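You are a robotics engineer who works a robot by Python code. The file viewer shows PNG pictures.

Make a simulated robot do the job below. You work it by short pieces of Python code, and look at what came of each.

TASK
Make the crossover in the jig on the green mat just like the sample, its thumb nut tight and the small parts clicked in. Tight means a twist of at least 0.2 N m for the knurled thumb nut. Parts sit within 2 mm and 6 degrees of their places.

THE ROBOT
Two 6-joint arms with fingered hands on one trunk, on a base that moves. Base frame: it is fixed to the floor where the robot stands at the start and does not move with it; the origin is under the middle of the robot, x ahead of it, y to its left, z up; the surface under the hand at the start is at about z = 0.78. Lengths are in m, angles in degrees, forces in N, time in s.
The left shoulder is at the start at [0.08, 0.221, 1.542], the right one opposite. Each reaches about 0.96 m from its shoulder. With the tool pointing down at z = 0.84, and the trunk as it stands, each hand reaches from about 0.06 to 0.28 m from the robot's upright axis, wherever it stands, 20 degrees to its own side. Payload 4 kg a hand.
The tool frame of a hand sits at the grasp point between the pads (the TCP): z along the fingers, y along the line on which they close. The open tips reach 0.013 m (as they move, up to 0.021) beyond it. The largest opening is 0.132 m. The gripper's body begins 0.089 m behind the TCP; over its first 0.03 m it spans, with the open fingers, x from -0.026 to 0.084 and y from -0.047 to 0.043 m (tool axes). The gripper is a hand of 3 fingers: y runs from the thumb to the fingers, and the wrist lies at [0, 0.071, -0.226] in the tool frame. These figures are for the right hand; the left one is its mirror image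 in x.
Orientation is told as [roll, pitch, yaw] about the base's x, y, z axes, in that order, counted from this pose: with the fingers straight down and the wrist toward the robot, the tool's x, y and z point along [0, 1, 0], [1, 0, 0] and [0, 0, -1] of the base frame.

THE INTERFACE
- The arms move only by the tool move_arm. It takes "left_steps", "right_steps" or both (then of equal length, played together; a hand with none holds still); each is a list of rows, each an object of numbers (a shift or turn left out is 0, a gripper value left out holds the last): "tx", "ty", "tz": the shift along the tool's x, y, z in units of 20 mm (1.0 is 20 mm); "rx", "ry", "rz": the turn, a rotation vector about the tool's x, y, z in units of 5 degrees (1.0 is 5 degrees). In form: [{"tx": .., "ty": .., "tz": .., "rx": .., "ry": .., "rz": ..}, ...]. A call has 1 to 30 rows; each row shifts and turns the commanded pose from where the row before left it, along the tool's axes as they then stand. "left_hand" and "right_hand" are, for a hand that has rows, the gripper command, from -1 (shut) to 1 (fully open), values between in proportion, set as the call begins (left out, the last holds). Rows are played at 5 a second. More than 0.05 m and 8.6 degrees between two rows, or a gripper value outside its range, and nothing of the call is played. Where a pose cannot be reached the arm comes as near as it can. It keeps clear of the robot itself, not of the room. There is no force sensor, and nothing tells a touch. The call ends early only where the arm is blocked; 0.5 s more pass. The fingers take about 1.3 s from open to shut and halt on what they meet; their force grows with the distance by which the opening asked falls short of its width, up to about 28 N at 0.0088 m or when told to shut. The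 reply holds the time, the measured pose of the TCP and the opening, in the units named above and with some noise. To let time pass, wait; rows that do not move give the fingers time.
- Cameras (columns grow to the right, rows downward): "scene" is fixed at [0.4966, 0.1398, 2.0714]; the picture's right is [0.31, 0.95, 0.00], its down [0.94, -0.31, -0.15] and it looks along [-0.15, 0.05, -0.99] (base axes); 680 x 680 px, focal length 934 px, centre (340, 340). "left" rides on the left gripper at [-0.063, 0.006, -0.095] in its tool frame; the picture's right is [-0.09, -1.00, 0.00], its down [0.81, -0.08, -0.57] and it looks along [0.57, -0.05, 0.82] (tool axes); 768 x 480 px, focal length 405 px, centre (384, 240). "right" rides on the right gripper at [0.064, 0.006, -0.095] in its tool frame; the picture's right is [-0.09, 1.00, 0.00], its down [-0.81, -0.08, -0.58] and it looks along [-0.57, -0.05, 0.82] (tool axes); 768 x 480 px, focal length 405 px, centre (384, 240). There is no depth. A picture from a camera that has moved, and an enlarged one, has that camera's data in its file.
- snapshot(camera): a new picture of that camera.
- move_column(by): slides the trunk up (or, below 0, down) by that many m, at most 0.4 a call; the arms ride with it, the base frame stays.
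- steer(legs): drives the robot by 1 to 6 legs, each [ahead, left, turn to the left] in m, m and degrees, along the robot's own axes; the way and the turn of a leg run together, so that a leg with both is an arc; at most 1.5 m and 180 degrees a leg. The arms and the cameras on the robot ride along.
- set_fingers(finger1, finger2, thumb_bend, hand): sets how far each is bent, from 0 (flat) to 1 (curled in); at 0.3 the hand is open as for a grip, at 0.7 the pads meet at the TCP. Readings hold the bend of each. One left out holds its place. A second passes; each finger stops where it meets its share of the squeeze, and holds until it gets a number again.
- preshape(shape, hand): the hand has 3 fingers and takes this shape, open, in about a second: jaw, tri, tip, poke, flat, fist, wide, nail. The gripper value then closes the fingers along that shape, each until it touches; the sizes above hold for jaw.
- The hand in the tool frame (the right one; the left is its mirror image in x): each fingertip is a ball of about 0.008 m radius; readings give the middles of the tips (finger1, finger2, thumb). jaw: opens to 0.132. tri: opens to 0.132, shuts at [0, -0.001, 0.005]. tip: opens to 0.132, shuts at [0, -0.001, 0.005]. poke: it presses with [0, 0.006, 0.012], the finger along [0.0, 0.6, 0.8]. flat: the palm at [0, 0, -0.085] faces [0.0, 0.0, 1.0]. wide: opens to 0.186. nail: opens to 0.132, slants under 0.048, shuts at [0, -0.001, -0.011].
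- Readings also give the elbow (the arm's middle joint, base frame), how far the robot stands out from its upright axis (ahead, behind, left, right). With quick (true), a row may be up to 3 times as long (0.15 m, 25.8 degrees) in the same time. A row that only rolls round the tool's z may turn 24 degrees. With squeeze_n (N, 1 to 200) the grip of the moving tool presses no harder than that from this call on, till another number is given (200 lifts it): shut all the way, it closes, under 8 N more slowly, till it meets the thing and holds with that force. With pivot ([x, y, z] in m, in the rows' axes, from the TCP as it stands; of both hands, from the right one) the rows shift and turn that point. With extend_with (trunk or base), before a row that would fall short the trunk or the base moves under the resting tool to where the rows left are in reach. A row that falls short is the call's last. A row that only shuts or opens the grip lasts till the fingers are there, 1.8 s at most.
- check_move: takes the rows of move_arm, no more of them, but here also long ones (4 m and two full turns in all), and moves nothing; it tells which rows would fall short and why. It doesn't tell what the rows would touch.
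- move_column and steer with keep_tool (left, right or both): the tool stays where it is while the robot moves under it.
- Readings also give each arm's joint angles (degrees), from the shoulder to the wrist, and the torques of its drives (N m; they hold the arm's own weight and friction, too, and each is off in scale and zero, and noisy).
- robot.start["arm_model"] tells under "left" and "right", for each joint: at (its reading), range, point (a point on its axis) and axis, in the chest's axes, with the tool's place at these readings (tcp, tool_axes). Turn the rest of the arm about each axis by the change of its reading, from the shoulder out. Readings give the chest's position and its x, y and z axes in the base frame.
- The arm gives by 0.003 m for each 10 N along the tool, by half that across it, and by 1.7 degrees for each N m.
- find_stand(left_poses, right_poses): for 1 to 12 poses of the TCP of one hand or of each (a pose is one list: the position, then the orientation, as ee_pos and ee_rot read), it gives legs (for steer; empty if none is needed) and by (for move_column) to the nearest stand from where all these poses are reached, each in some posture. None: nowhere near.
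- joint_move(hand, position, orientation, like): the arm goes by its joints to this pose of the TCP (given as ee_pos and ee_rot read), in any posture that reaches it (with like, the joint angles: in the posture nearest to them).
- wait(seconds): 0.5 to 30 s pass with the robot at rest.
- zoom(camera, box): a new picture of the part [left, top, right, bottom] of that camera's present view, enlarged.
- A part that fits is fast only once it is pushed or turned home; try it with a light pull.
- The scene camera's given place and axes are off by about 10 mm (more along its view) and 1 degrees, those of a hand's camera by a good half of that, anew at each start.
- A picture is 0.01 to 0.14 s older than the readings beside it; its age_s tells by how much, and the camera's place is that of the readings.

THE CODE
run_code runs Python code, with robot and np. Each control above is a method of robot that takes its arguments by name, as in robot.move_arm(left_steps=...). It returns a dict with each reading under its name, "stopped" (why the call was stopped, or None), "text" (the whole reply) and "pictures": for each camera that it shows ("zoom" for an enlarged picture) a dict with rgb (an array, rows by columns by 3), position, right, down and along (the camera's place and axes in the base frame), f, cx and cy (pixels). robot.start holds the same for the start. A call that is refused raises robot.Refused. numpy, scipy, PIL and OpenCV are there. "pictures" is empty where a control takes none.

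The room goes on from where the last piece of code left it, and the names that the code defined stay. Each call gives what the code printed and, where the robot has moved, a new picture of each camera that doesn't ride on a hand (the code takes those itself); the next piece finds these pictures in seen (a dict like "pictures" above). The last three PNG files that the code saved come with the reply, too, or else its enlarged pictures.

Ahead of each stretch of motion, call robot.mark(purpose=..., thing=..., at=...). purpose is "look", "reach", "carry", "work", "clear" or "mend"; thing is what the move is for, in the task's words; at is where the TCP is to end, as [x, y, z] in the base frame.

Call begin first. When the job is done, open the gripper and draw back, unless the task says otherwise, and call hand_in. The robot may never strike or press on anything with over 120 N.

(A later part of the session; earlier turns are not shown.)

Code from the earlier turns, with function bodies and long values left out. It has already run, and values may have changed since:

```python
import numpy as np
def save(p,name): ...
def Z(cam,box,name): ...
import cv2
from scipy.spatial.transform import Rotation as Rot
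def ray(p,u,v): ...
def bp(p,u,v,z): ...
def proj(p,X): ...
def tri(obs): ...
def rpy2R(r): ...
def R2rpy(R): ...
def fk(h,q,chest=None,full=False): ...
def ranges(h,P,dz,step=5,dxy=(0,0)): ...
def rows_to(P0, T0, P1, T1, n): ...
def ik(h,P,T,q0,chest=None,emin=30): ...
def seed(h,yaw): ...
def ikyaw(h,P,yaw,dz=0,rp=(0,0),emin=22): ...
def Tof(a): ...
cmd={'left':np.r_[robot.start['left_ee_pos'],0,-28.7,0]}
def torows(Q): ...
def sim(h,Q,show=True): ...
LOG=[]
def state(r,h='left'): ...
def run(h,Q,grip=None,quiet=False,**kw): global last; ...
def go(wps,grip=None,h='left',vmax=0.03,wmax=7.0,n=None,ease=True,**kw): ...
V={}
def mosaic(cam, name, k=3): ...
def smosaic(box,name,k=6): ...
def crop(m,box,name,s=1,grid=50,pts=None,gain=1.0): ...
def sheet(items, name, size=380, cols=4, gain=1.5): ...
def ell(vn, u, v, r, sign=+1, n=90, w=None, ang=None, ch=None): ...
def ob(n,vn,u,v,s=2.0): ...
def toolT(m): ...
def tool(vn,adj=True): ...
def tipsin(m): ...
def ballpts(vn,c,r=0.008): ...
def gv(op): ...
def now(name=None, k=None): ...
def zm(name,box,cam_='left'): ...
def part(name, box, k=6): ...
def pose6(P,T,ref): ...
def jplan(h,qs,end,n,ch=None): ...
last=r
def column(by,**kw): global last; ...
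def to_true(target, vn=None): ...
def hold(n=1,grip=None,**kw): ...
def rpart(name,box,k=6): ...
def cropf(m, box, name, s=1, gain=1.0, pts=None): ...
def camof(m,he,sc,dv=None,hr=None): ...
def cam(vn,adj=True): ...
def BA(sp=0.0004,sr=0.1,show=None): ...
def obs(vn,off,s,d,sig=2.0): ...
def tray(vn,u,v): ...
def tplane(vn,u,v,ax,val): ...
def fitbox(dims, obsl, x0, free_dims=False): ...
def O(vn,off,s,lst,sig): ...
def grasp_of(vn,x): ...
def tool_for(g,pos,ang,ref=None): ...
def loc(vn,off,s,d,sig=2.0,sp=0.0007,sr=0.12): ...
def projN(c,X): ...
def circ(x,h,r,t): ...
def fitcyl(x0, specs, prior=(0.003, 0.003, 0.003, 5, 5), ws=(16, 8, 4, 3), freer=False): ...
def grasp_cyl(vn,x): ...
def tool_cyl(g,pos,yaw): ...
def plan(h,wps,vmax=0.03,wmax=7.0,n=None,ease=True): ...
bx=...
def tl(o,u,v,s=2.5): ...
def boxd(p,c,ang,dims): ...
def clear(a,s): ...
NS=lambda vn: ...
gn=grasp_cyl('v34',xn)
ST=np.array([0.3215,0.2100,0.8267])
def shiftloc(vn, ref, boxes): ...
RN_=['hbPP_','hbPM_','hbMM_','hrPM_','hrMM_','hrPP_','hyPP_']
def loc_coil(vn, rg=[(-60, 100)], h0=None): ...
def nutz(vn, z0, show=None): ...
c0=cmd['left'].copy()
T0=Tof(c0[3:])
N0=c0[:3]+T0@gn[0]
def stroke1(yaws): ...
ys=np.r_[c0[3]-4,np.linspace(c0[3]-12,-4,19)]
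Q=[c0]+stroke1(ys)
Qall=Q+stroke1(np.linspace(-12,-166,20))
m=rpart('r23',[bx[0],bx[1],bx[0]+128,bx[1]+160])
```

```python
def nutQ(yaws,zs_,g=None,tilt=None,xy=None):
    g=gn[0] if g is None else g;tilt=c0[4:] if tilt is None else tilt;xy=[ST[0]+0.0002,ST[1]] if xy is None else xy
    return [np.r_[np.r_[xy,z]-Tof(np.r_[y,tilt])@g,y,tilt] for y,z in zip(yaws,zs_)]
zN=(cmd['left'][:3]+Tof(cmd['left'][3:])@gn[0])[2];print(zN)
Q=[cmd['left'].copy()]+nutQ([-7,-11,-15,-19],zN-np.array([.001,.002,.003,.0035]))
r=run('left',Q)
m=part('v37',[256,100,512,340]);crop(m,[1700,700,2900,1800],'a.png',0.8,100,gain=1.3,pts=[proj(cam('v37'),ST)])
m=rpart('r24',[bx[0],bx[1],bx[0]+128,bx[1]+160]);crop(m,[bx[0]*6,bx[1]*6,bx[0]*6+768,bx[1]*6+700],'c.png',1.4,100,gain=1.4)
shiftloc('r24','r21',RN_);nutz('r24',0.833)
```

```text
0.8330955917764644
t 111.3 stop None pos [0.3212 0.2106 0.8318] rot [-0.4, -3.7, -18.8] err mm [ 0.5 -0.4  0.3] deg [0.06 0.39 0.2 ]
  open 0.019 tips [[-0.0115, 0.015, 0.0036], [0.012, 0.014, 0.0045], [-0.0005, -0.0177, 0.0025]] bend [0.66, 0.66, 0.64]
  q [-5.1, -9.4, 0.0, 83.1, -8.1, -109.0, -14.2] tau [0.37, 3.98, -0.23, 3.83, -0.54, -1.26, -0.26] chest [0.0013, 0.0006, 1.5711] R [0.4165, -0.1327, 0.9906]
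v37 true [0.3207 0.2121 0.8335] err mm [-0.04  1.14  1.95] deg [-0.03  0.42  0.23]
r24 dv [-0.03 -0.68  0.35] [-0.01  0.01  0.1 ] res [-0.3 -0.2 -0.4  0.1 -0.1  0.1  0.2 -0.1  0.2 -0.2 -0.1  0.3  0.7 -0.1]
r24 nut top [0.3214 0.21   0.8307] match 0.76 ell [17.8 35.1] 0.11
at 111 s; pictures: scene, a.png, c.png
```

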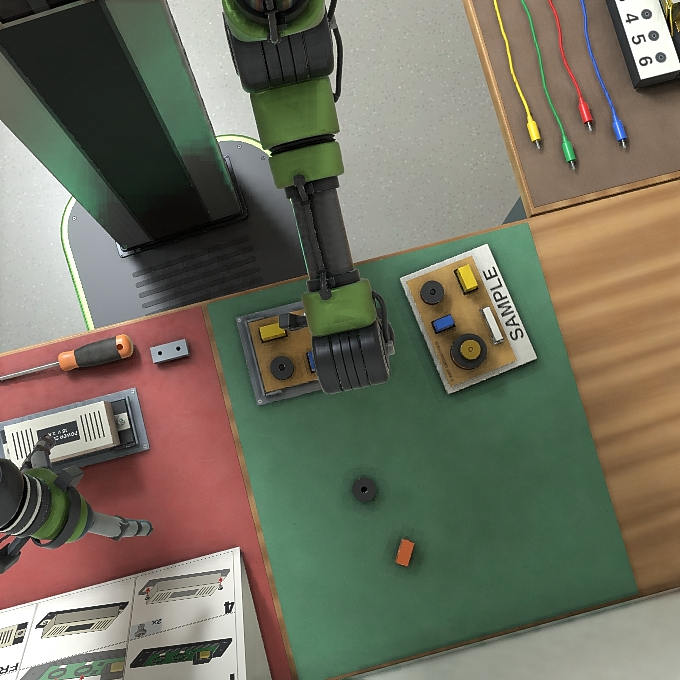

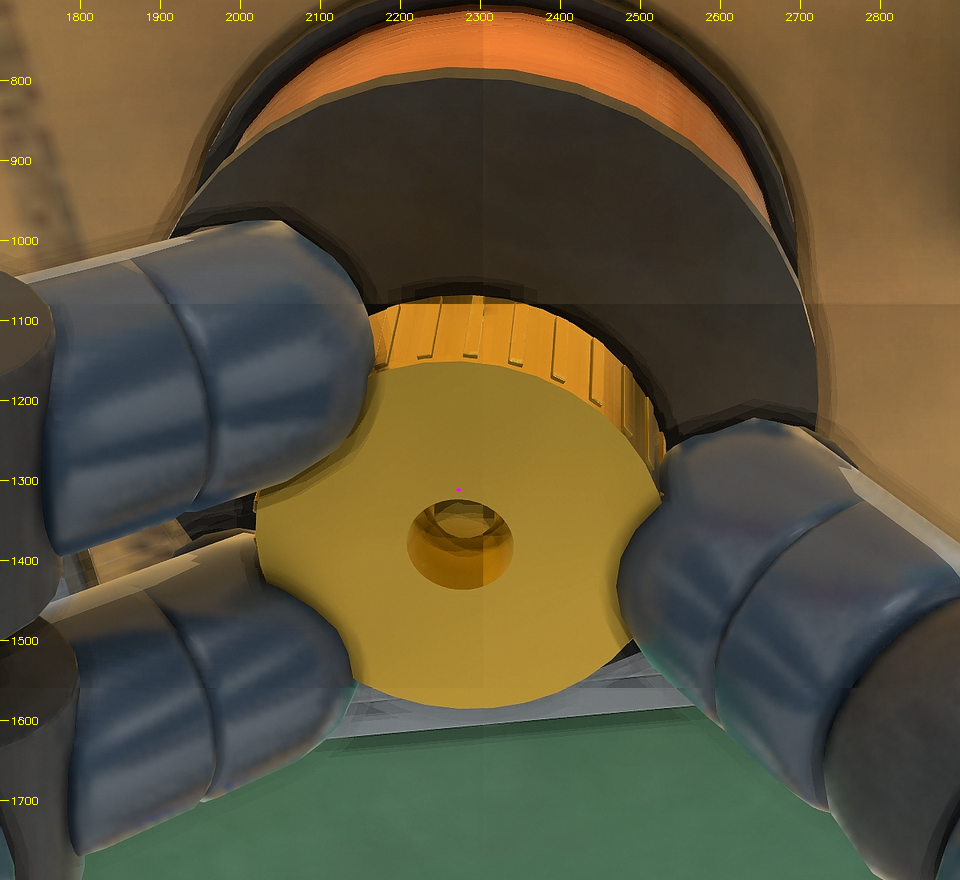

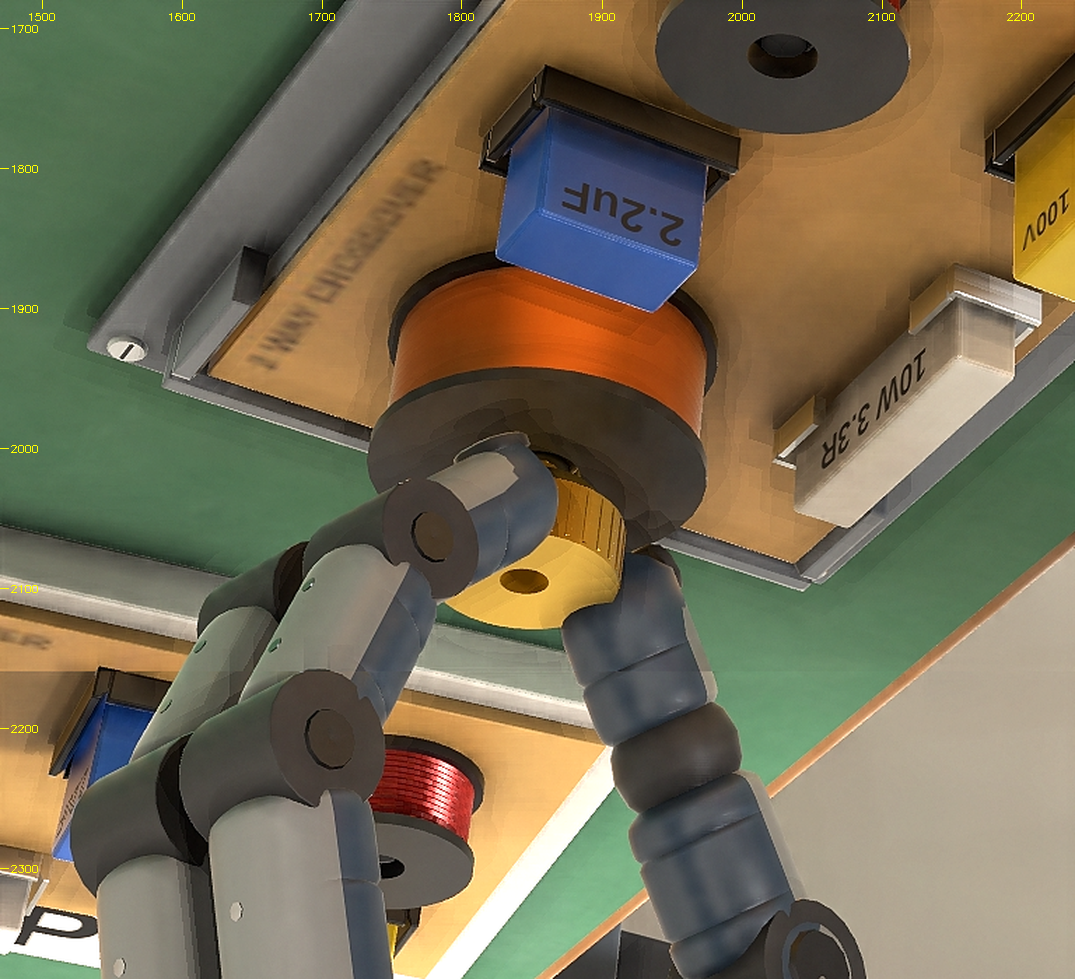

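```python
zN=(cmd['left'][:3]+Tof(cmd['left'][3:])@gn[0])[2];print(zN)
ys=np.r_[-24,np.linspace(-32,-168,17),-172];zz_=zN-0.0018*np.minimum(1,(-19-ys)/25)-0.001*(-19-ys)/360
Q=[cmd['left'].copy()]+nutQ(ys,zz_)
o=sim('left',Q);t=robot.check_move(left_steps=torows(Q))['text'];print(t)
if 'every row' in t:
    r=run('left',Q)
    m=part('v38',[256,100,512,340]);crop(m,[1700,700,2900,1800],'a.png',0.8,100,gain=1.3,pts=[proj(cam('v38'),ST)])
    m=rpart('r25',[bx[0],bx[1],bx[0]+128,bx[1]+160]);crop(m,[bx[0]*6,bx[1]*6,bx[0]*6+768,bx[1]*6+700],'c.png',1.4,100,gain=1.4)
    shiftloc('r25','r21',RN_);nutz('r25',0.830)
```

```text
0.8295955917764645
n 19 qmin [ -15.  -24.   82.  -38. -108. -157.    0.] qmax [ -5.1  -9.   93.4  -8.2 -35.8 -14.2   0. ] maxstep 14.4
every row is in reach
left fingertips at the last pose, as now bent (base frame): [[0.306, 0.219, 0.828], [0.31, 0.196, 0.827], [0.34, 0.212, 0.827]]
t 115.7 stop None pos [0.3216 0.209  0.8317] rot [-0.6, -4.1, -171.9] err mm [-1.4 -0.6  2.4] deg [0.26 0.05 0.08]
  open 0.019 tips [[-0.0115, 0.015, 0.0036], [0.012, 0.014, 0.0045], [-0.0005, -0.0177, 0.0025]] bend [0.66, 0.67, 0.64]
  q [-6.5, -24.3, 0.0, 94.4, -15.3, -36.2, -156.0] tau [0.68, 0.04, -0.17, 5.5, -0.02, 0.75, -0.12] chest [0.0007, 0.0009, 1.5711] R [0.4162, -0.1323, 0.9908]
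v38 true [0.3228 0.2096 0.8321] err mm [-0.19  0.08  2.8 ] deg [ 0.24 -0.05  0.05]
r25 dv [-0.03 -0.87  0.22] [-0.    0.04  0.1 ] res [-0.3 -0.1 -0.2 -0.2 -0.4  0.   0.4 -0.1  0.3 -0.2 -0.2  0.6  0.5 -0.1]
r25 nut top [0.3214 0.21   0.8302] match 0.94 ell [17.9 35. ] 0.1
at 116 s; pictures: scene, a.png, c.png
```

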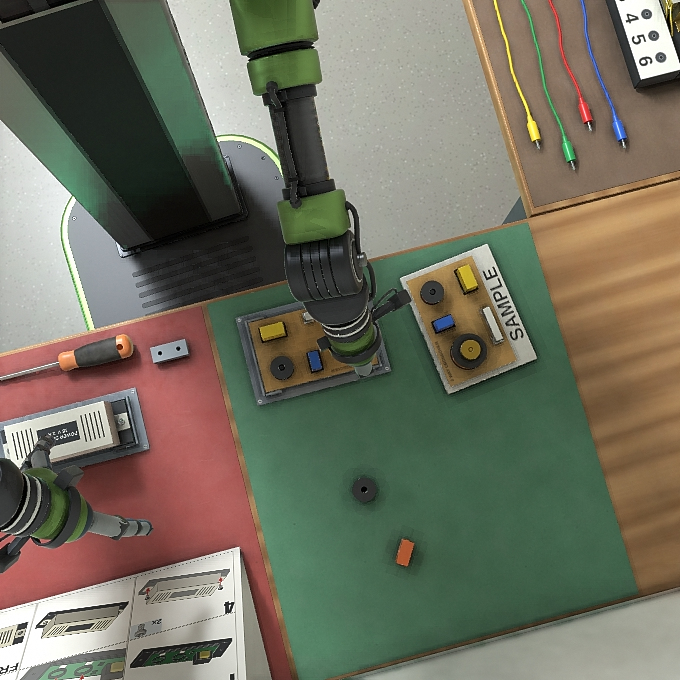

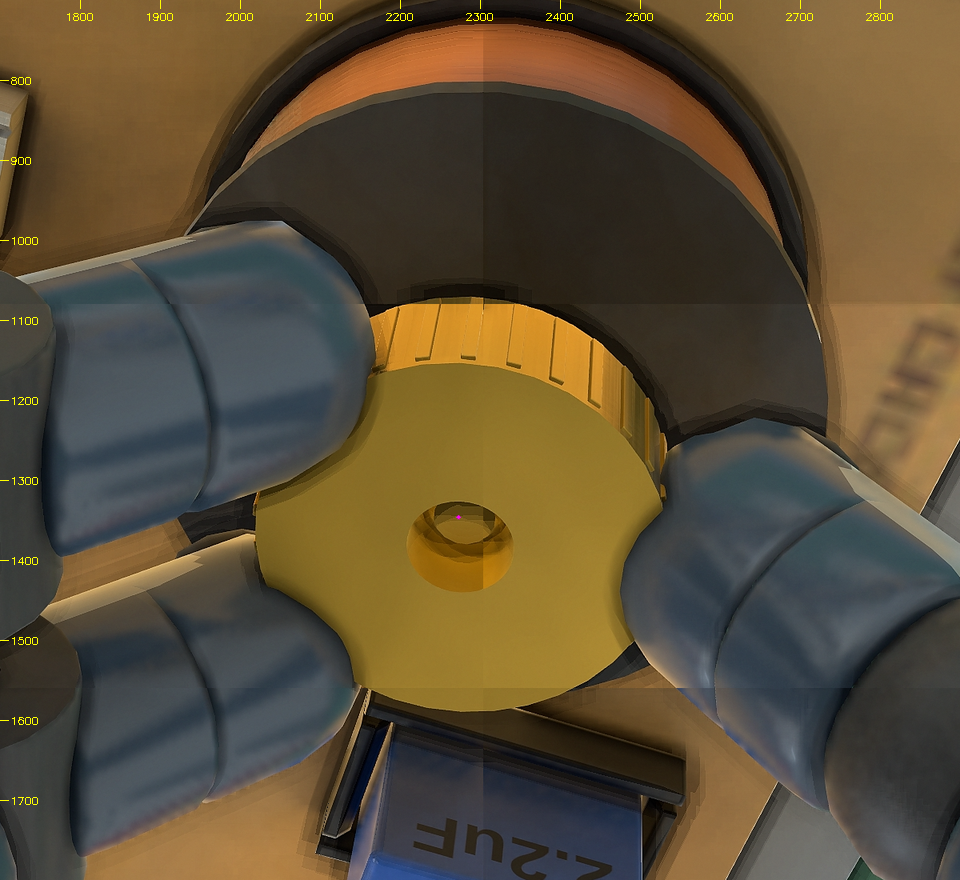

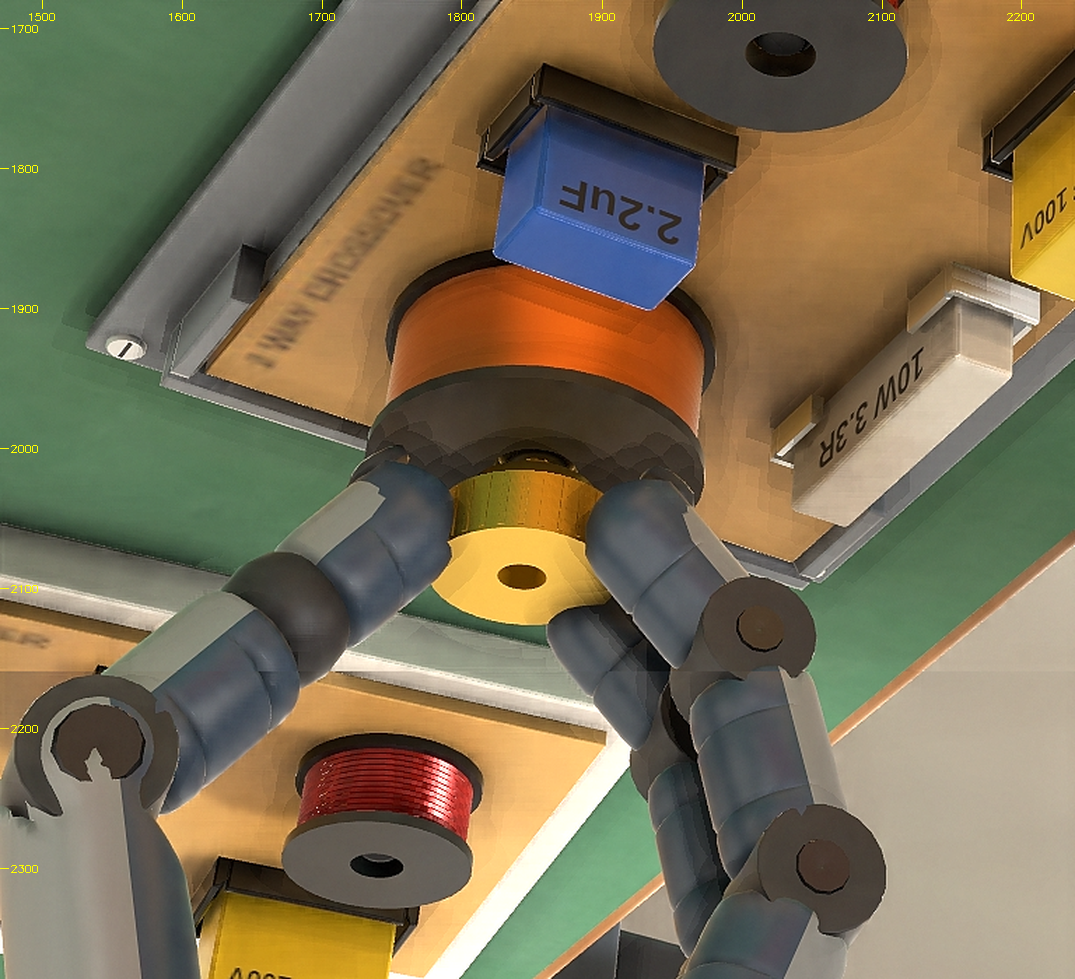

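```python
G=np.array([-0.0003,0.0008,0.0]);AX=np.array([0.3216,0.2099])
def up(y,z): return np.r_[np.r_[AX,z]-Tof([y,0,0])@G,y,0,0]
for y in [170,166,162,158,0,-10,-165,-170,-174]: print(y,ikyaw('left',up(y,0.832)[:3],y,0.028))
Q=[cmd['left'].copy()]+[up(y,0.832) for y in np.linspace(-160,164,15)]
print(robot.check_move(left_steps=torows(Q))['text'])
```

```text
170 (array([  0.2, -26.3,   0. ,  94.6,  13.4, -29.6, 160.4]), np.float64(0.0))
166 (array([  1.8, -26.2,   0. ,  94.6,  19.9, -31.2, 150.6]), np.float64(0.0))
162 (array([  3.4, -26. ,   0. ,  94.4,  25.3, -33.2, 141.7]), np.float64(0.0))
158 (array([  4.8, -25.7,   0. ,  94.3,  29.9, -35.7, 133.8]), np.float64(0.0))
0 (array([  -2. ,   -6.5,    0. ,   79.1,    1.4, -112.8,    2. ]), np.float64(0.0))
-10 (array([  -4.2,   -6.6,    0. ,   79.2,   -4. , -112.6,   -6. ]), np.float64(0.0))
-165 (array([  -9.7,  -25.8,    0. ,   94.3,  -28.1,  -34.6, -136.9]), np.float64(0.0))
-170 (array([  -7.8,  -26.1,    0. ,   94.5,  -21.8,  -31.8, -147.4]), np.float64(0.0))
-174 (array([  -6.3,  -26.3,    0. ,   94.6,  -15.7,  -30.1, -156.9]), np.float64(0.0))
every row is in reach
left fingertips at the last pose, as now bent (base frame): [[0.311, 0.225, 0.83], [0.305, 0.202, 0.829], [0.339, 0.204, 0.831]]
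at 116 s; pictures: scene
```

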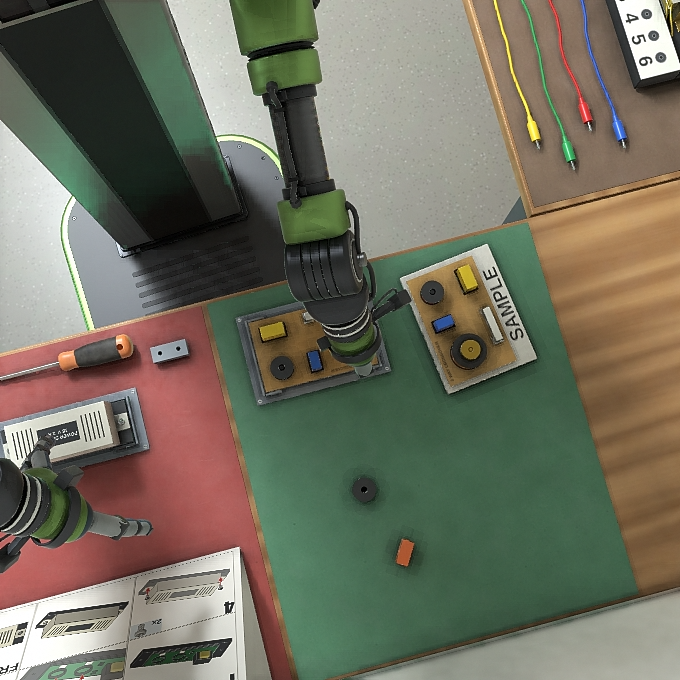

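```python
def runp(Q,grip=None,quiet=False,**kw):
    global last
    rows=[]
    for a,b in zip(Q[:-1],Q[1:]):
        Ta,Tb=Tof(a[3:]),Tof(b[3:]);d=Ta.T@(b[:3]+Tb@G-a[:3]-Ta@G)/0.02;rv=np.degrees(Rot.from_matrix(Ta.T@Tb).as_rotvec())/5
        rows.append({k:float(v) for k,v in zip(['tx','ty','tz','rx','ry','rz'],np.r_[d,rv]) if abs(v)>1e-6} or {'tz':0.0})
    args=dict(left_steps=rows,pivot=[float(x) for x in G])
    if grip is not None: args['left_hand']=float(grip)
    r=robot.move_arm(**args,**kw);cmd['left']=np.array(Q[-1]);last=r;LOG.append((cmd['left'].copy(),{k:v for k,v in r.items() if k!='pictures'}))
    if not quiet or r['stopped']: state(r)
    if r['stopped'] or 'short' in r['text']: print(r['text'])
    return r
def yaws(a,b,mx=19.):
    # steps that are smaller near the ends of the range, where the wrist joints run fast
    g=np.linspace(a,b,600);sp=np.interp(np.abs(g),[0,115,150,175],[mx,mx,0.62*mx,0.45*mx]);c=np.r_[0,np.cumsum(np.abs(np.diff(g))/sp[1:])]
    n=int(np.ceil(c[-1]+0.4));w=np.ones(n)
    if n>3: w[0]=w[-1]=0.8
    return np.interp(np.cumsum(w)/w.sum()*c[-1],c,g)
def windback(zg,y1=165,lift=0.0015):
    c=cmd['left'].copy();z=zg+lift
    Q=[c,c,up(c[3]+6,z)]+[up(y,z) for y in yaws(c[3]+6,y1-5)]+[up(y1,zg)]
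    return runp(Q,grip=gv(0.040))
def look(k,z0,left=True):
    if left: m=part('v%d'%k,[256,140,512,300]);crop(m,[1800,850,2800,1750],'a.png',0.8,100,gain=1.3)
    m=rpart('r%d'%k,[bx[0],bx[1],bx[0]+128,bx[1]+160]);crop(m,[bx[0]*6,bx[1]*6,bx[0]*6+768,bx[1]*6+600],'c.png',1.3,100,gain=1.4)
    shiftloc('r%d'%k,'r21',RN_);return nutz('r%d'%k,z0)
print(yaws(-166,160).round(0))
r=windback(0.8302)
look(40,0.830)
```

```text
[-158. -147. -133. -117.  -98.  -80.  -61.  -42.  -24.   -5.   13.   32.   50.   69.   87.  106.  124.  139.  151.  160.]
t 121.7 stop None pos [0.3219 0.2086 0.8319] rot [0.1, 0.0, 164.9] err mm [-0.4 -0.8  1.7] deg [-0.1   0.03 -0.1 ]
  open 0.0407 tips [[-0.0116, 0.0269, 0.0047], [0.0122, 0.0277, 0.0045], [-0.0002, -0.0296, 0.0042]] bend [0.58, 0.58, 0.58]
  q [2.3, -26.1, 0.0, 94.7, 21.6, -31.7, 148.0] tau [0.34, 0.07, -0.21, 5.19, -0.05, 0.51, -0.22] chest [0.0008, 0.0006, 1.5711] R [0.4162, -0.1326, 0.9907]
v40 true [0.3227 0.2099 0.8318] err mm [0.42 0.49 1.63] deg [-0.1  0.1  0. ]
r40 dv [ 0.05 -0.67  0.16] [0.   0.03 0.12] res [-0.1 -0.  -0.2 -0.2 -0.4  0.2  0.8  0.1  0.2  0.1 -0.1  0.4 -0.  -0.5]
r40 nut top [0.3214 0.21   0.8302] match 0.91 ell [17.8 35. ] 0.09
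at 122 s; pictures: scene, a.png, c.png
```

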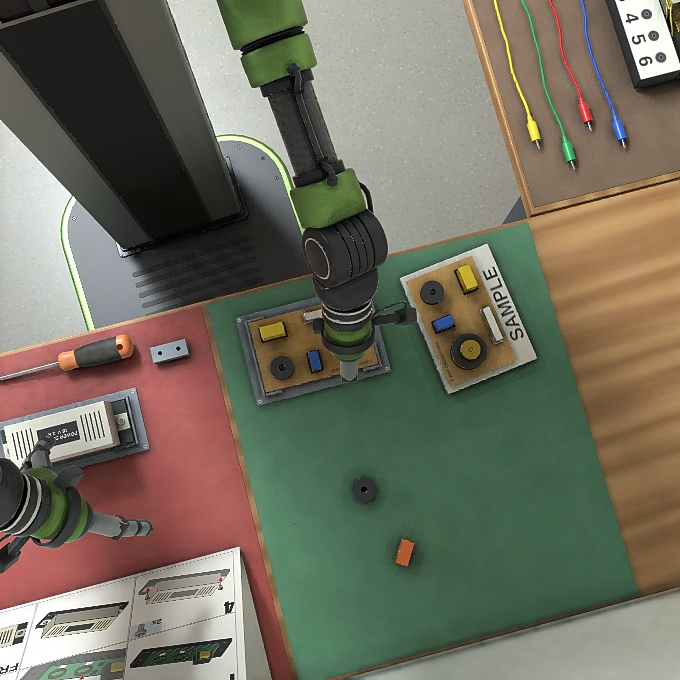

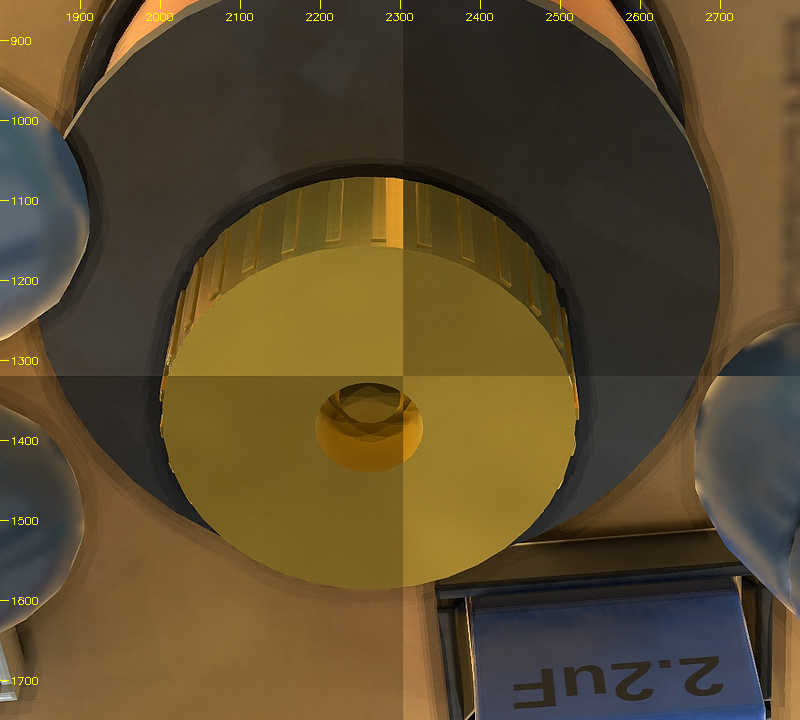

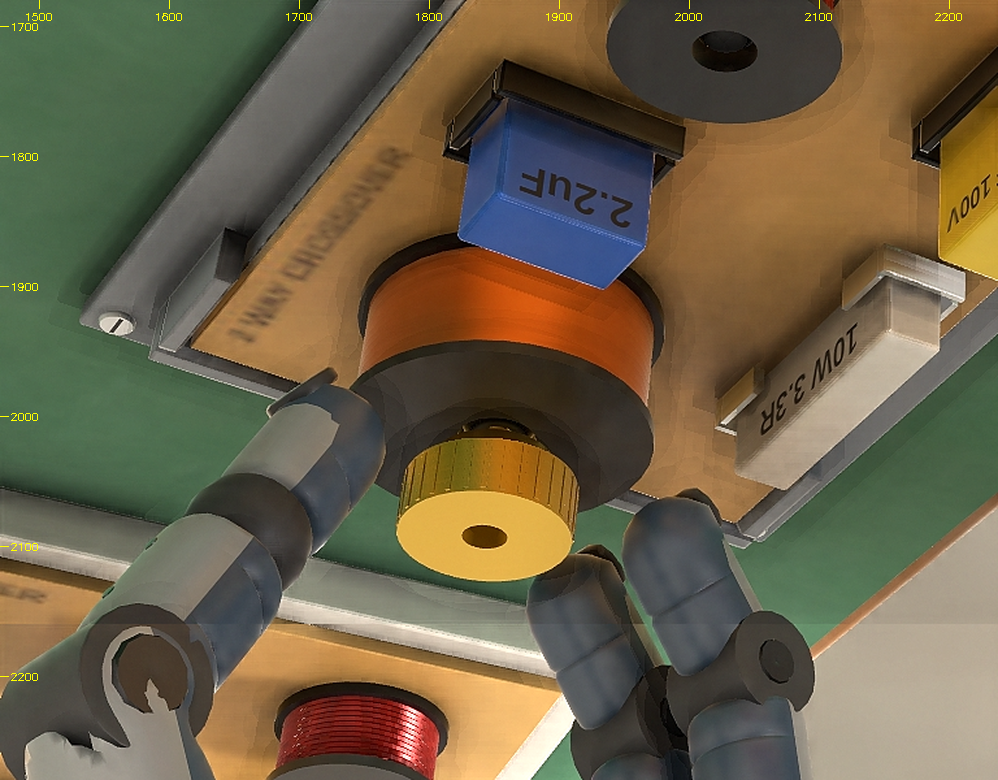

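```python
def stroke(y1=-170,pre=0.0015,sq=14,close=True,mx=17.):
    c=cmd['left'].copy()
    if close: r=runp([c,c],grip=-1,squeeze_n=sq,quiet=True);print('closed',r['left_opening'],r['left_fingertips'])
    z=c[2]-pre
    return runp([c,up(c[3]-5,z)]+[up(y,z) for y in yaws(c[3]-5,y1,mx)])
c=cmd['left'].copy();r=runp([c,up(165,0.8290)],quiet=True)
r=stroke()
look(41,0.829)
```

```text
closed 0.0212 [[-0.0122, 0.0155, 0.0035], [0.0123, 0.0156, 0.0044], [0.0004, -0.0187, 0.0027]]
t 129.6 stop None pos [0.3224 0.2094 0.8296] rot [-0.2, -0.1, -170.2] err mm [-0.  -0.3  2.1] deg [ 0.18  0.13 -0.2 ]
  open 0.0203 tips [[-0.0116, 0.0144, 0.0044], [0.0122, 0.0146, 0.0045], [0.0001, -0.0184, 0.003]] bend [0.66, 0.66, 0.63]
  q [-7.8, -25.9, 0.0, 94.1, -22.1, -31.6, -147.3] tau [1.42, -1.07, -0.31, 5.62, -0.94, 0.26, -0.65] chest [0.0026, 0.0007, 1.5716] R [0.4164, -0.1329, 0.9906]
v41 true [0.322  0.2104 0.8294] err mm [-0.46  0.69  1.94] deg [0.22 0.11 0.02]
r41 dv [ 0.06 -0.79  0.09] [-0.02  0.07  0.09] res [-0.3 -0.1 -0.1 -0.3 -0.4 -0.1  0.5  0.2  0.1  0.1  0.1  0.5  0.1 -0.2]
r41 nut top [0.3214 0.21   0.8292] match 0.92 ell [17.8 34.8] 0.1
at 130 s; pictures: scene, a.png, c.png
```

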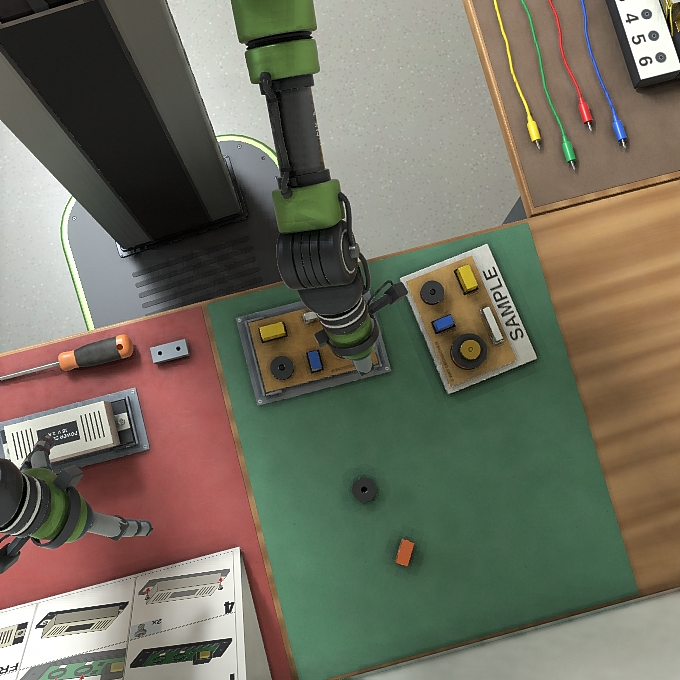

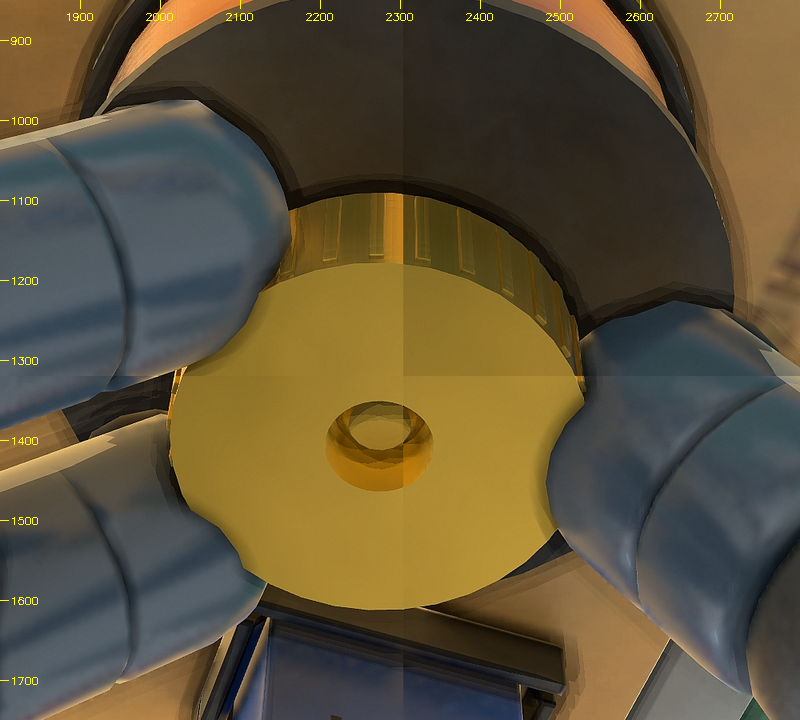

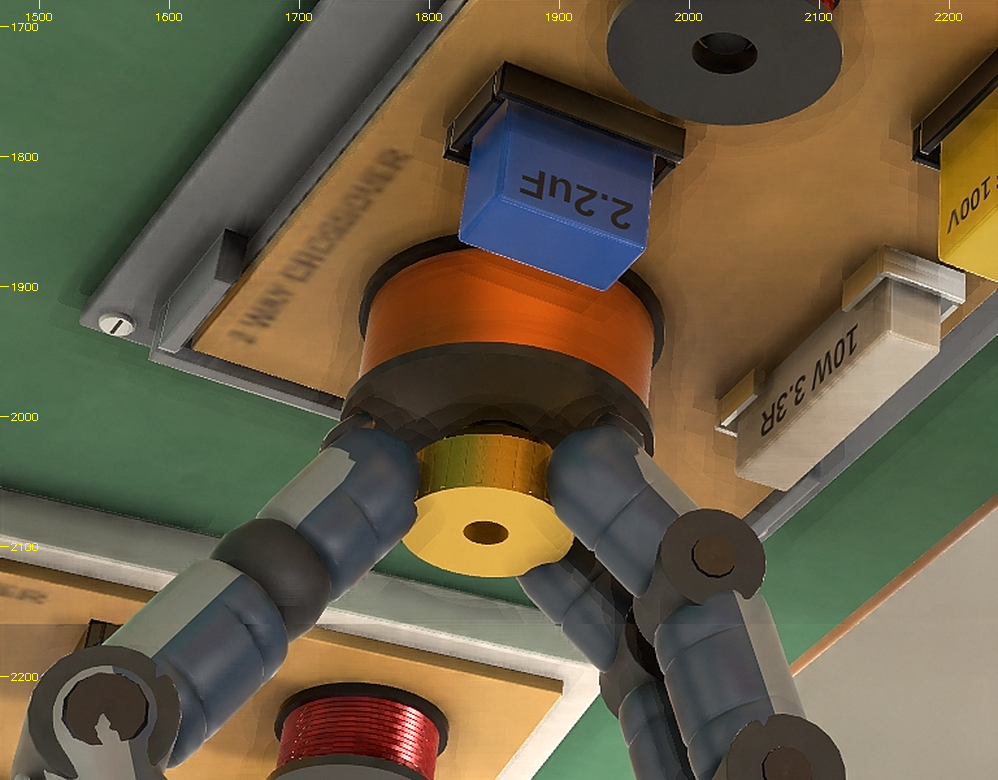

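```python
r=windback(0.8281)
m=part('v42a',[256,140,512,300]);crop(m,[1800,850,2800,1750],'b.png',0.8,100,gain=1.3)
if not r['stopped']:
    r=stroke()
    look(42,0.828)
```

```text
t 135.6 stop None pos [0.3223 0.2091 0.8298] rot [0.1, -0.2, 165.2] err mm [ 0.  -0.3  1.7] deg [-0.05  0.22  0.2 ]
  open 0.0399 tips [[-0.0123, 0.0281, 0.006], [0.0125, 0.0278, 0.0058], [0.0005, -0.0296, 0.0036]] bend [0.58, 0.58, 0.58]
  q [2.2, -25.9, 0.0, 94.1, 21.2, -31.4, 148.5] tau [0.42, -0.8, -0.33, 5.38, -0.13, 0.59, -0.12] chest [0.0024, 0.0012, 1.5717] R [0.4163, -0.1326, 0.9906]
v42a true [0.3221 0.2102 0.8296] err mm [-0.22  0.83  1.45] deg [0.07 0.18 0.28]
closed 0.0177 [[-0.0124, 0.0152, 0.0048], [0.0121, 0.015, 0.0043], [-0.0005, -0.0188, 0.0034]]
t 142.9 stop None pos [0.3224 0.2087 0.8281] rot [-0.2, 0.1, -170.0] err mm [-0.  -1.   1.5] deg [ 0.21 -0.06  0.  ]
  open 0.0162 tips [[-0.0124, 0.0152, 0.0048], [0.0121, 0.015, 0.0043], [0.0002, -0.0175, 0.0036]] bend [0.66, 0.66, 0.64]
  q [-8.2, -25.8, 0.0, 93.8, -22.7, -31.5, -146.4] tau [1.17, -1.84, -0.2, 4.65, -0.46, 0.18, -0.42] chest [0.0024, 0.0007, 1.5717] R [0.4162, -0.1329, 0.9906]
v42 true [0.323  0.2091 0.8284] err mm [ 0.59 -0.59  1.82] deg [ 0.17 -0.   -0.01]
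r42 dv [-0.03 -0.36  0.44] [0.01 0.01 0.09] res [-0.4 -0.  -0.4  0.5 -0.3 -0.5  0.2  0.1  0.1  0.   0.1 -0.1  0.7  0.1]
r42 nut top [0.3214 0.21   0.8284] match 0.87 ell [17.9 34.9] 0.12
at 143 s; pictures: scene, b.png, a.png, c.png
```

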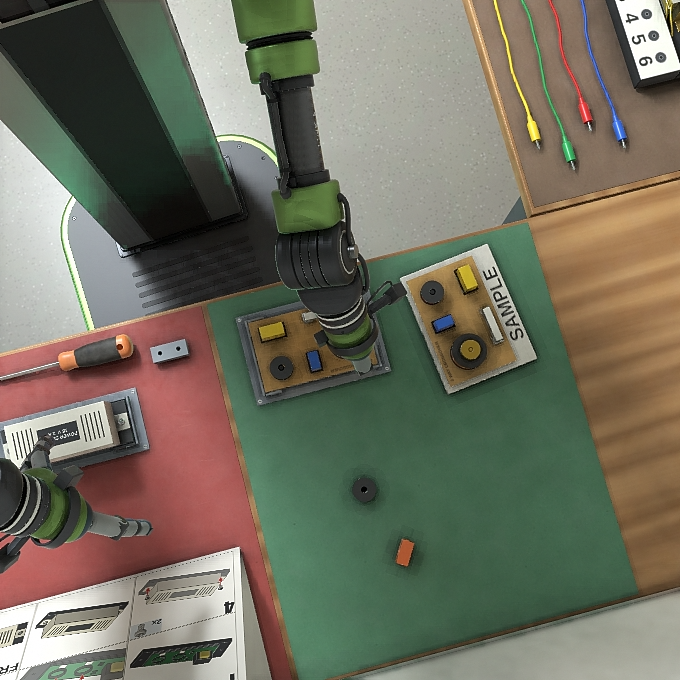

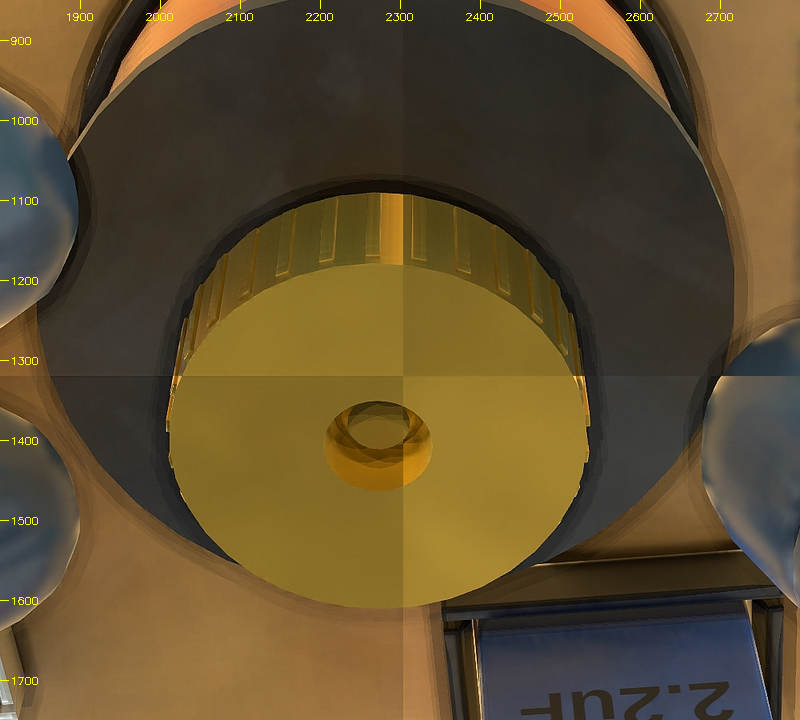

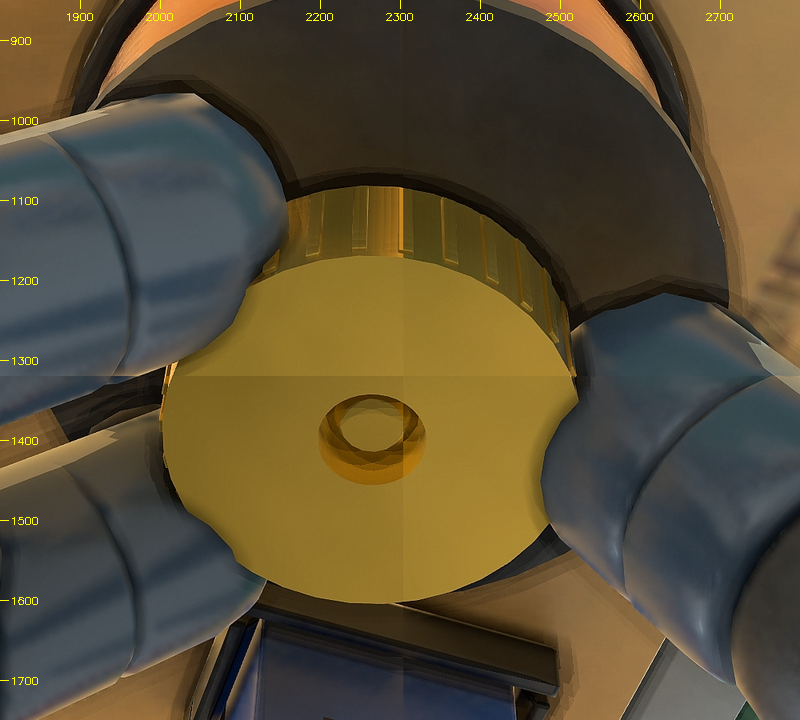

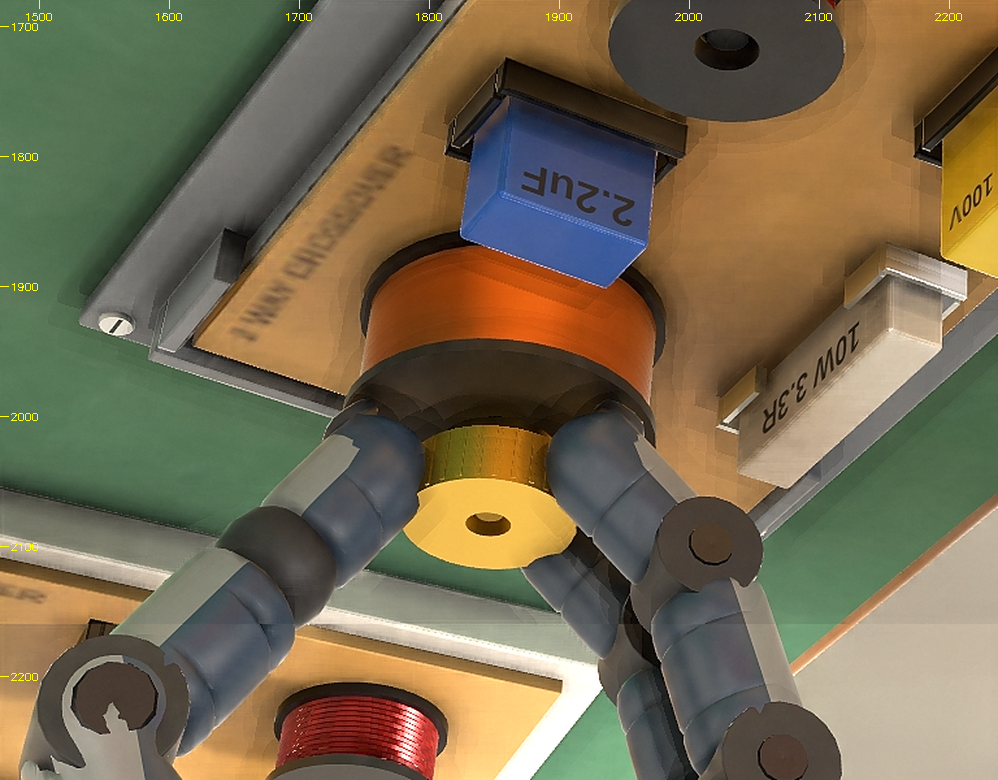

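```python
r=windback(0.8276)
m=part('v43a',[256,140,512,300]);crop(m,[1800,850,2800,1750],'b.png',0.8,100,gain=1.3)
if not r['stopped']:
    r=stroke()
    look(43,0.8275)
```

```text
t 149.0 stop None pos [0.3219 0.2092 0.8287] rot [0.1, 0.0, 165.1] err mm [-0.4 -0.2  1.1] deg [-0.1   0.03  0.1 ]
  open 0.0407 tips [[-0.0112, 0.0286, 0.0046], [0.0116, 0.0281, 0.0046], [0.0004, -0.0288, 0.0032]] bend [0.58, 0.58, 0.58]
  q [2.1, -25.9, 0.0, 93.9, 21.3, -31.0, 148.3] tau [0.58, 0.23, -0.52, 4.79, 0.05, 0.46, -0.2] chest [0.0023, 0.0012, 1.5717] R [0.4162, -0.1325, 0.9907]
v43a true [0.3221 0.2096 0.8273] err mm [-0.24  0.21 -0.3 ] deg [-0.07  0.1   0.14]
closed 0.023 [[-0.0115, 0.016, 0.0038], [0.0124, 0.017, 0.0036], [-0.0001, -0.0179, 0.0027]]
t 155.9 stop None pos [0.3227 0.2098 0.8287] rot [-0.3, -0.1, -170.1] err mm [0.3 0.1 2.6] deg [ 0.28  0.15 -0.1 ]
  open 0.0227 tips [[-0.0115, 0.016, 0.0038], [0.0116, 0.0156, 0.0042], [0.0002, -0.0169, 0.0029]] bend [0.66, 0.66, 0.64]
  q [-8.2, -25.7, 0.0, 93.8, -22.8, -31.5, -146.4] tau [1.19, -1.37, -0.33, 5.11, -0.43, -0.03, -0.41] chest [0.0015, 0.0002, 1.5716] R [0.4166, -0.1325, 0.9905]
v43 true [0.3219 0.2104 0.8287] err mm [-0.5   0.65  2.59] deg [ 0.27  0.09 -0.05]
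r43 dv [ 0.43 -0.69 -0.09] [-0.01  0.2  -0.01] res [ 0.  -0.8 -0.1 -0.6 -0.5 -0.6 -0.2  0.4  0.1  0.4  0.9  1.  -0.1  0.3]
r43 nut top [0.3214 0.21   0.8275] match 0.66 ell [18.1 34.7] 0.13
at 156 s; pictures: scene, b.png, a.png, c.png
```

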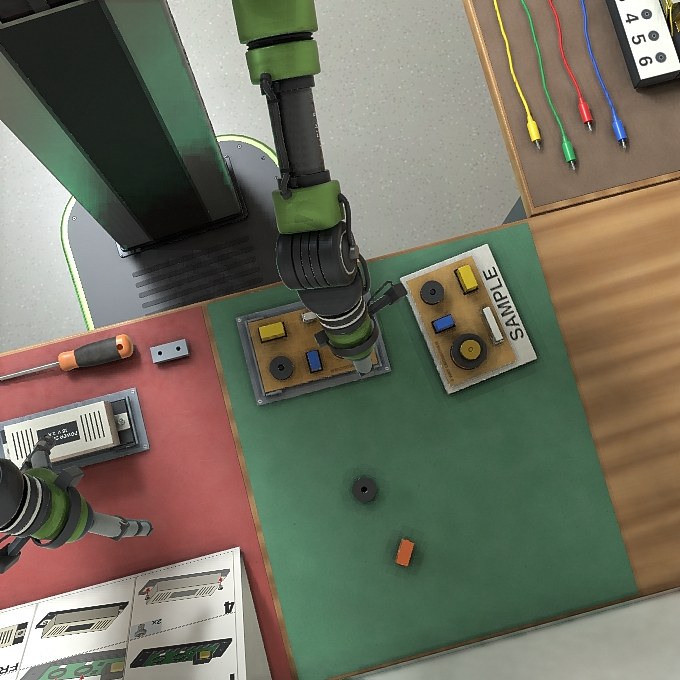

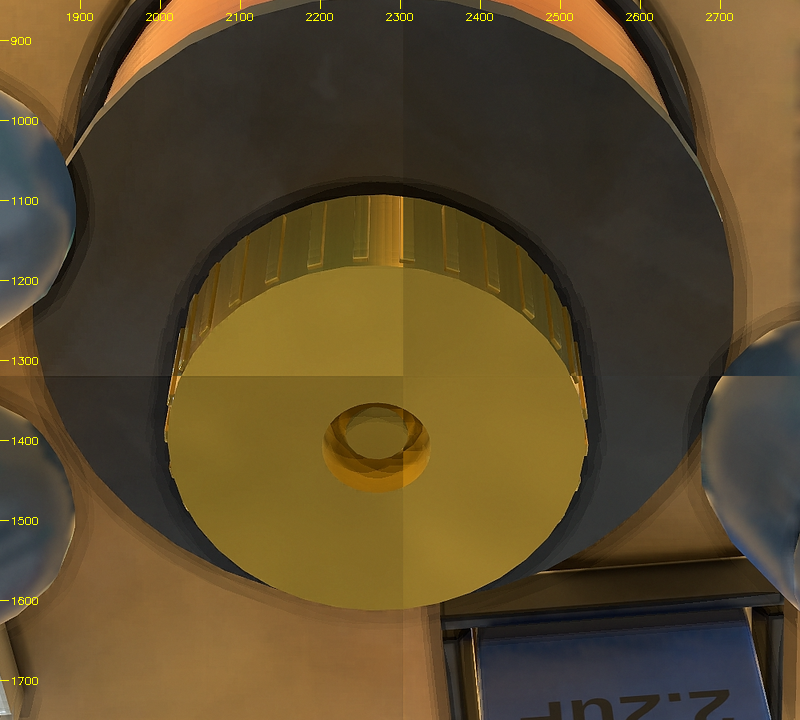

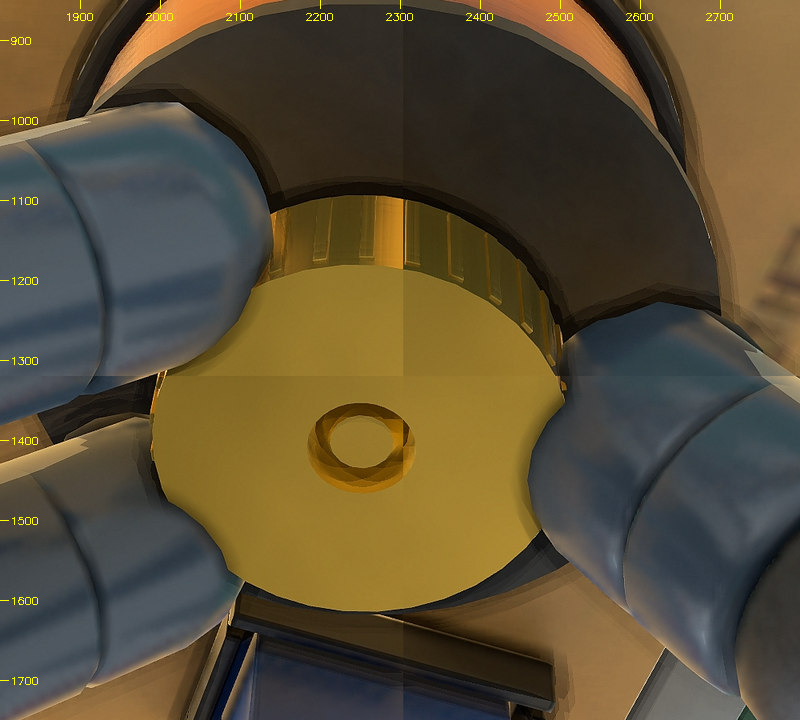

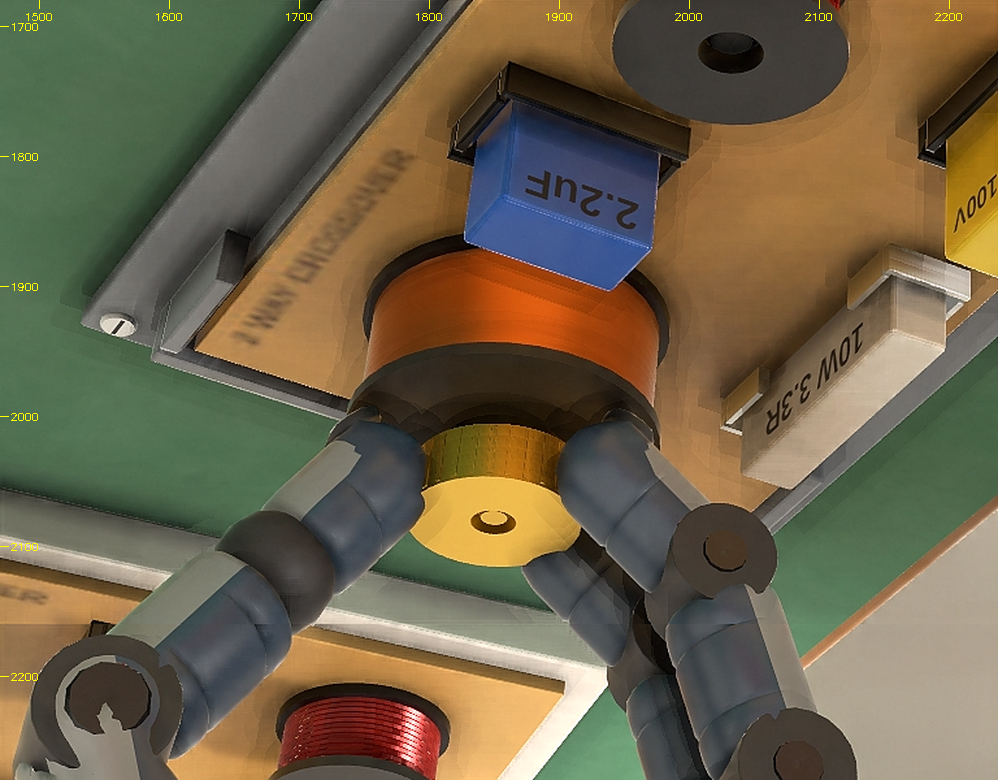

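```python
print(look(44,0.8275))
print(G,AX)
print(last['left_opening'],last['left_fingertips'],last['left_joint torques'],last['left_joint angles'])
for c,r in LOG[-8:]:
    print(c.round(4),r['time'],r['left_opening'],r['left_ee_pos'],r['left_ee_rot'],r['left_joint torques'])
from PIL import Image
p=robot.snapshot(camera='left')['pictures']['left'];Image.fromarray(p['rgb']).save('b.png')
```

```text
v44 true [0.3219 0.2104 0.8287] err mm [-0.5   0.65  2.59] deg [ 0.27  0.09 -0.05]
r44 dv [ 0.43 -0.7  -0.09] [-0.01  0.2  -0.01] res [ 0.  -0.8 -0.1 -0.6 -0.5 -0.6 -0.2  0.4  0.1  0.4  0.9  1.  -0.1  0.3]
r44 nut top [0.3214 0.21   0.8275] match 0.66 ell [18.1 34.7] 0.13
[0.3214 0.21   0.8275]
[-0.0003  0.0008  0.    ] [0.3216 0.2099]
0.0227 [[-0.0115, 0.016, 0.0038], [0.0116, 0.0156, 0.0042], [0.0002, -0.0169, 0.0029]] [1.19, -1.37, -0.33, 5.11, -0.43, -0.03, -0.41] [-8.2, -25.7, 0.0, 93.8, -22.8, -31.5, -146.4]
[  0.3223   0.2094   0.829  165.       0.       0.    ] 124.1 0.0212 [0.321, 0.2096, 0.8304] [0.1, -0.1, 164.8] [0.92, -0.42, -0.43, 5.7, 0.01, 0.49, -0.25]
[   0.3224    0.2097    0.8275 -170.        0.        0.    ] 129.6 0.0203 [0.3224, 0.2094, 0.8296] [-0.2, -0.1, -170.2] [1.42, -1.07, -0.31, 5.62, -0.94, 0.26, -0.65]
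[  0.3223   0.2094   0.8281 165.       0.       0.    ] 135.6 0.0399 [0.3223, 0.2091, 0.8298] [0.1, -0.2, 165.2] [0.42, -0.8, -0.33, 5.38, -0.13, 0.59, -0.12]
[  0.3223   0.2094   0.8281 165.       0.       0.    ] 137.6 0.0177 [0.3225, 0.2089, 0.8293] [0.0, -0.3, 165.1] [0.87, -0.04, -0.27, 5.53, -0.26, 0.58, -0.23]
[   0.3224    0.2097    0.8266 -170.        0.        0.    ] 142.9 0.0162 [0.3224, 0.2087, 0.8281] [-0.2, 0.1, -170.0] [1.17, -1.84, -0.2, 4.65, -0.46, 0.18, -0.42]
[  0.3223   0.2094   0.8276 165.       0.       0.    ] 149.0 0.0407 [0.3219, 0.2092, 0.8287] [0.1, 0.0, 165.1] [0.58, 0.23, -0.52, 4.79, 0.05, 0.46, -0.2]
[  0.3223   0.2094   0.8276 165.       0.       0.    ] 150.4 0.023 [0.3228, 0.2095, 0.8289] [0.1, -0.1, 165.0] [0.89, -1.07, -0.45, 4.62, -0.29, -0.01, -0.22]
[   0.3224    0.2097    0.8261 -170.        0.        0.    ] 155.9 0.0227 [0.3227, 0.2098, 0.8287] [-0.3, -0.1, -170.1] [1.19, -1.37, -0.33, 5.11, -0.43, -0.03, -0.41]
at 156 s; pictures: a.png, c.png, b.png
```

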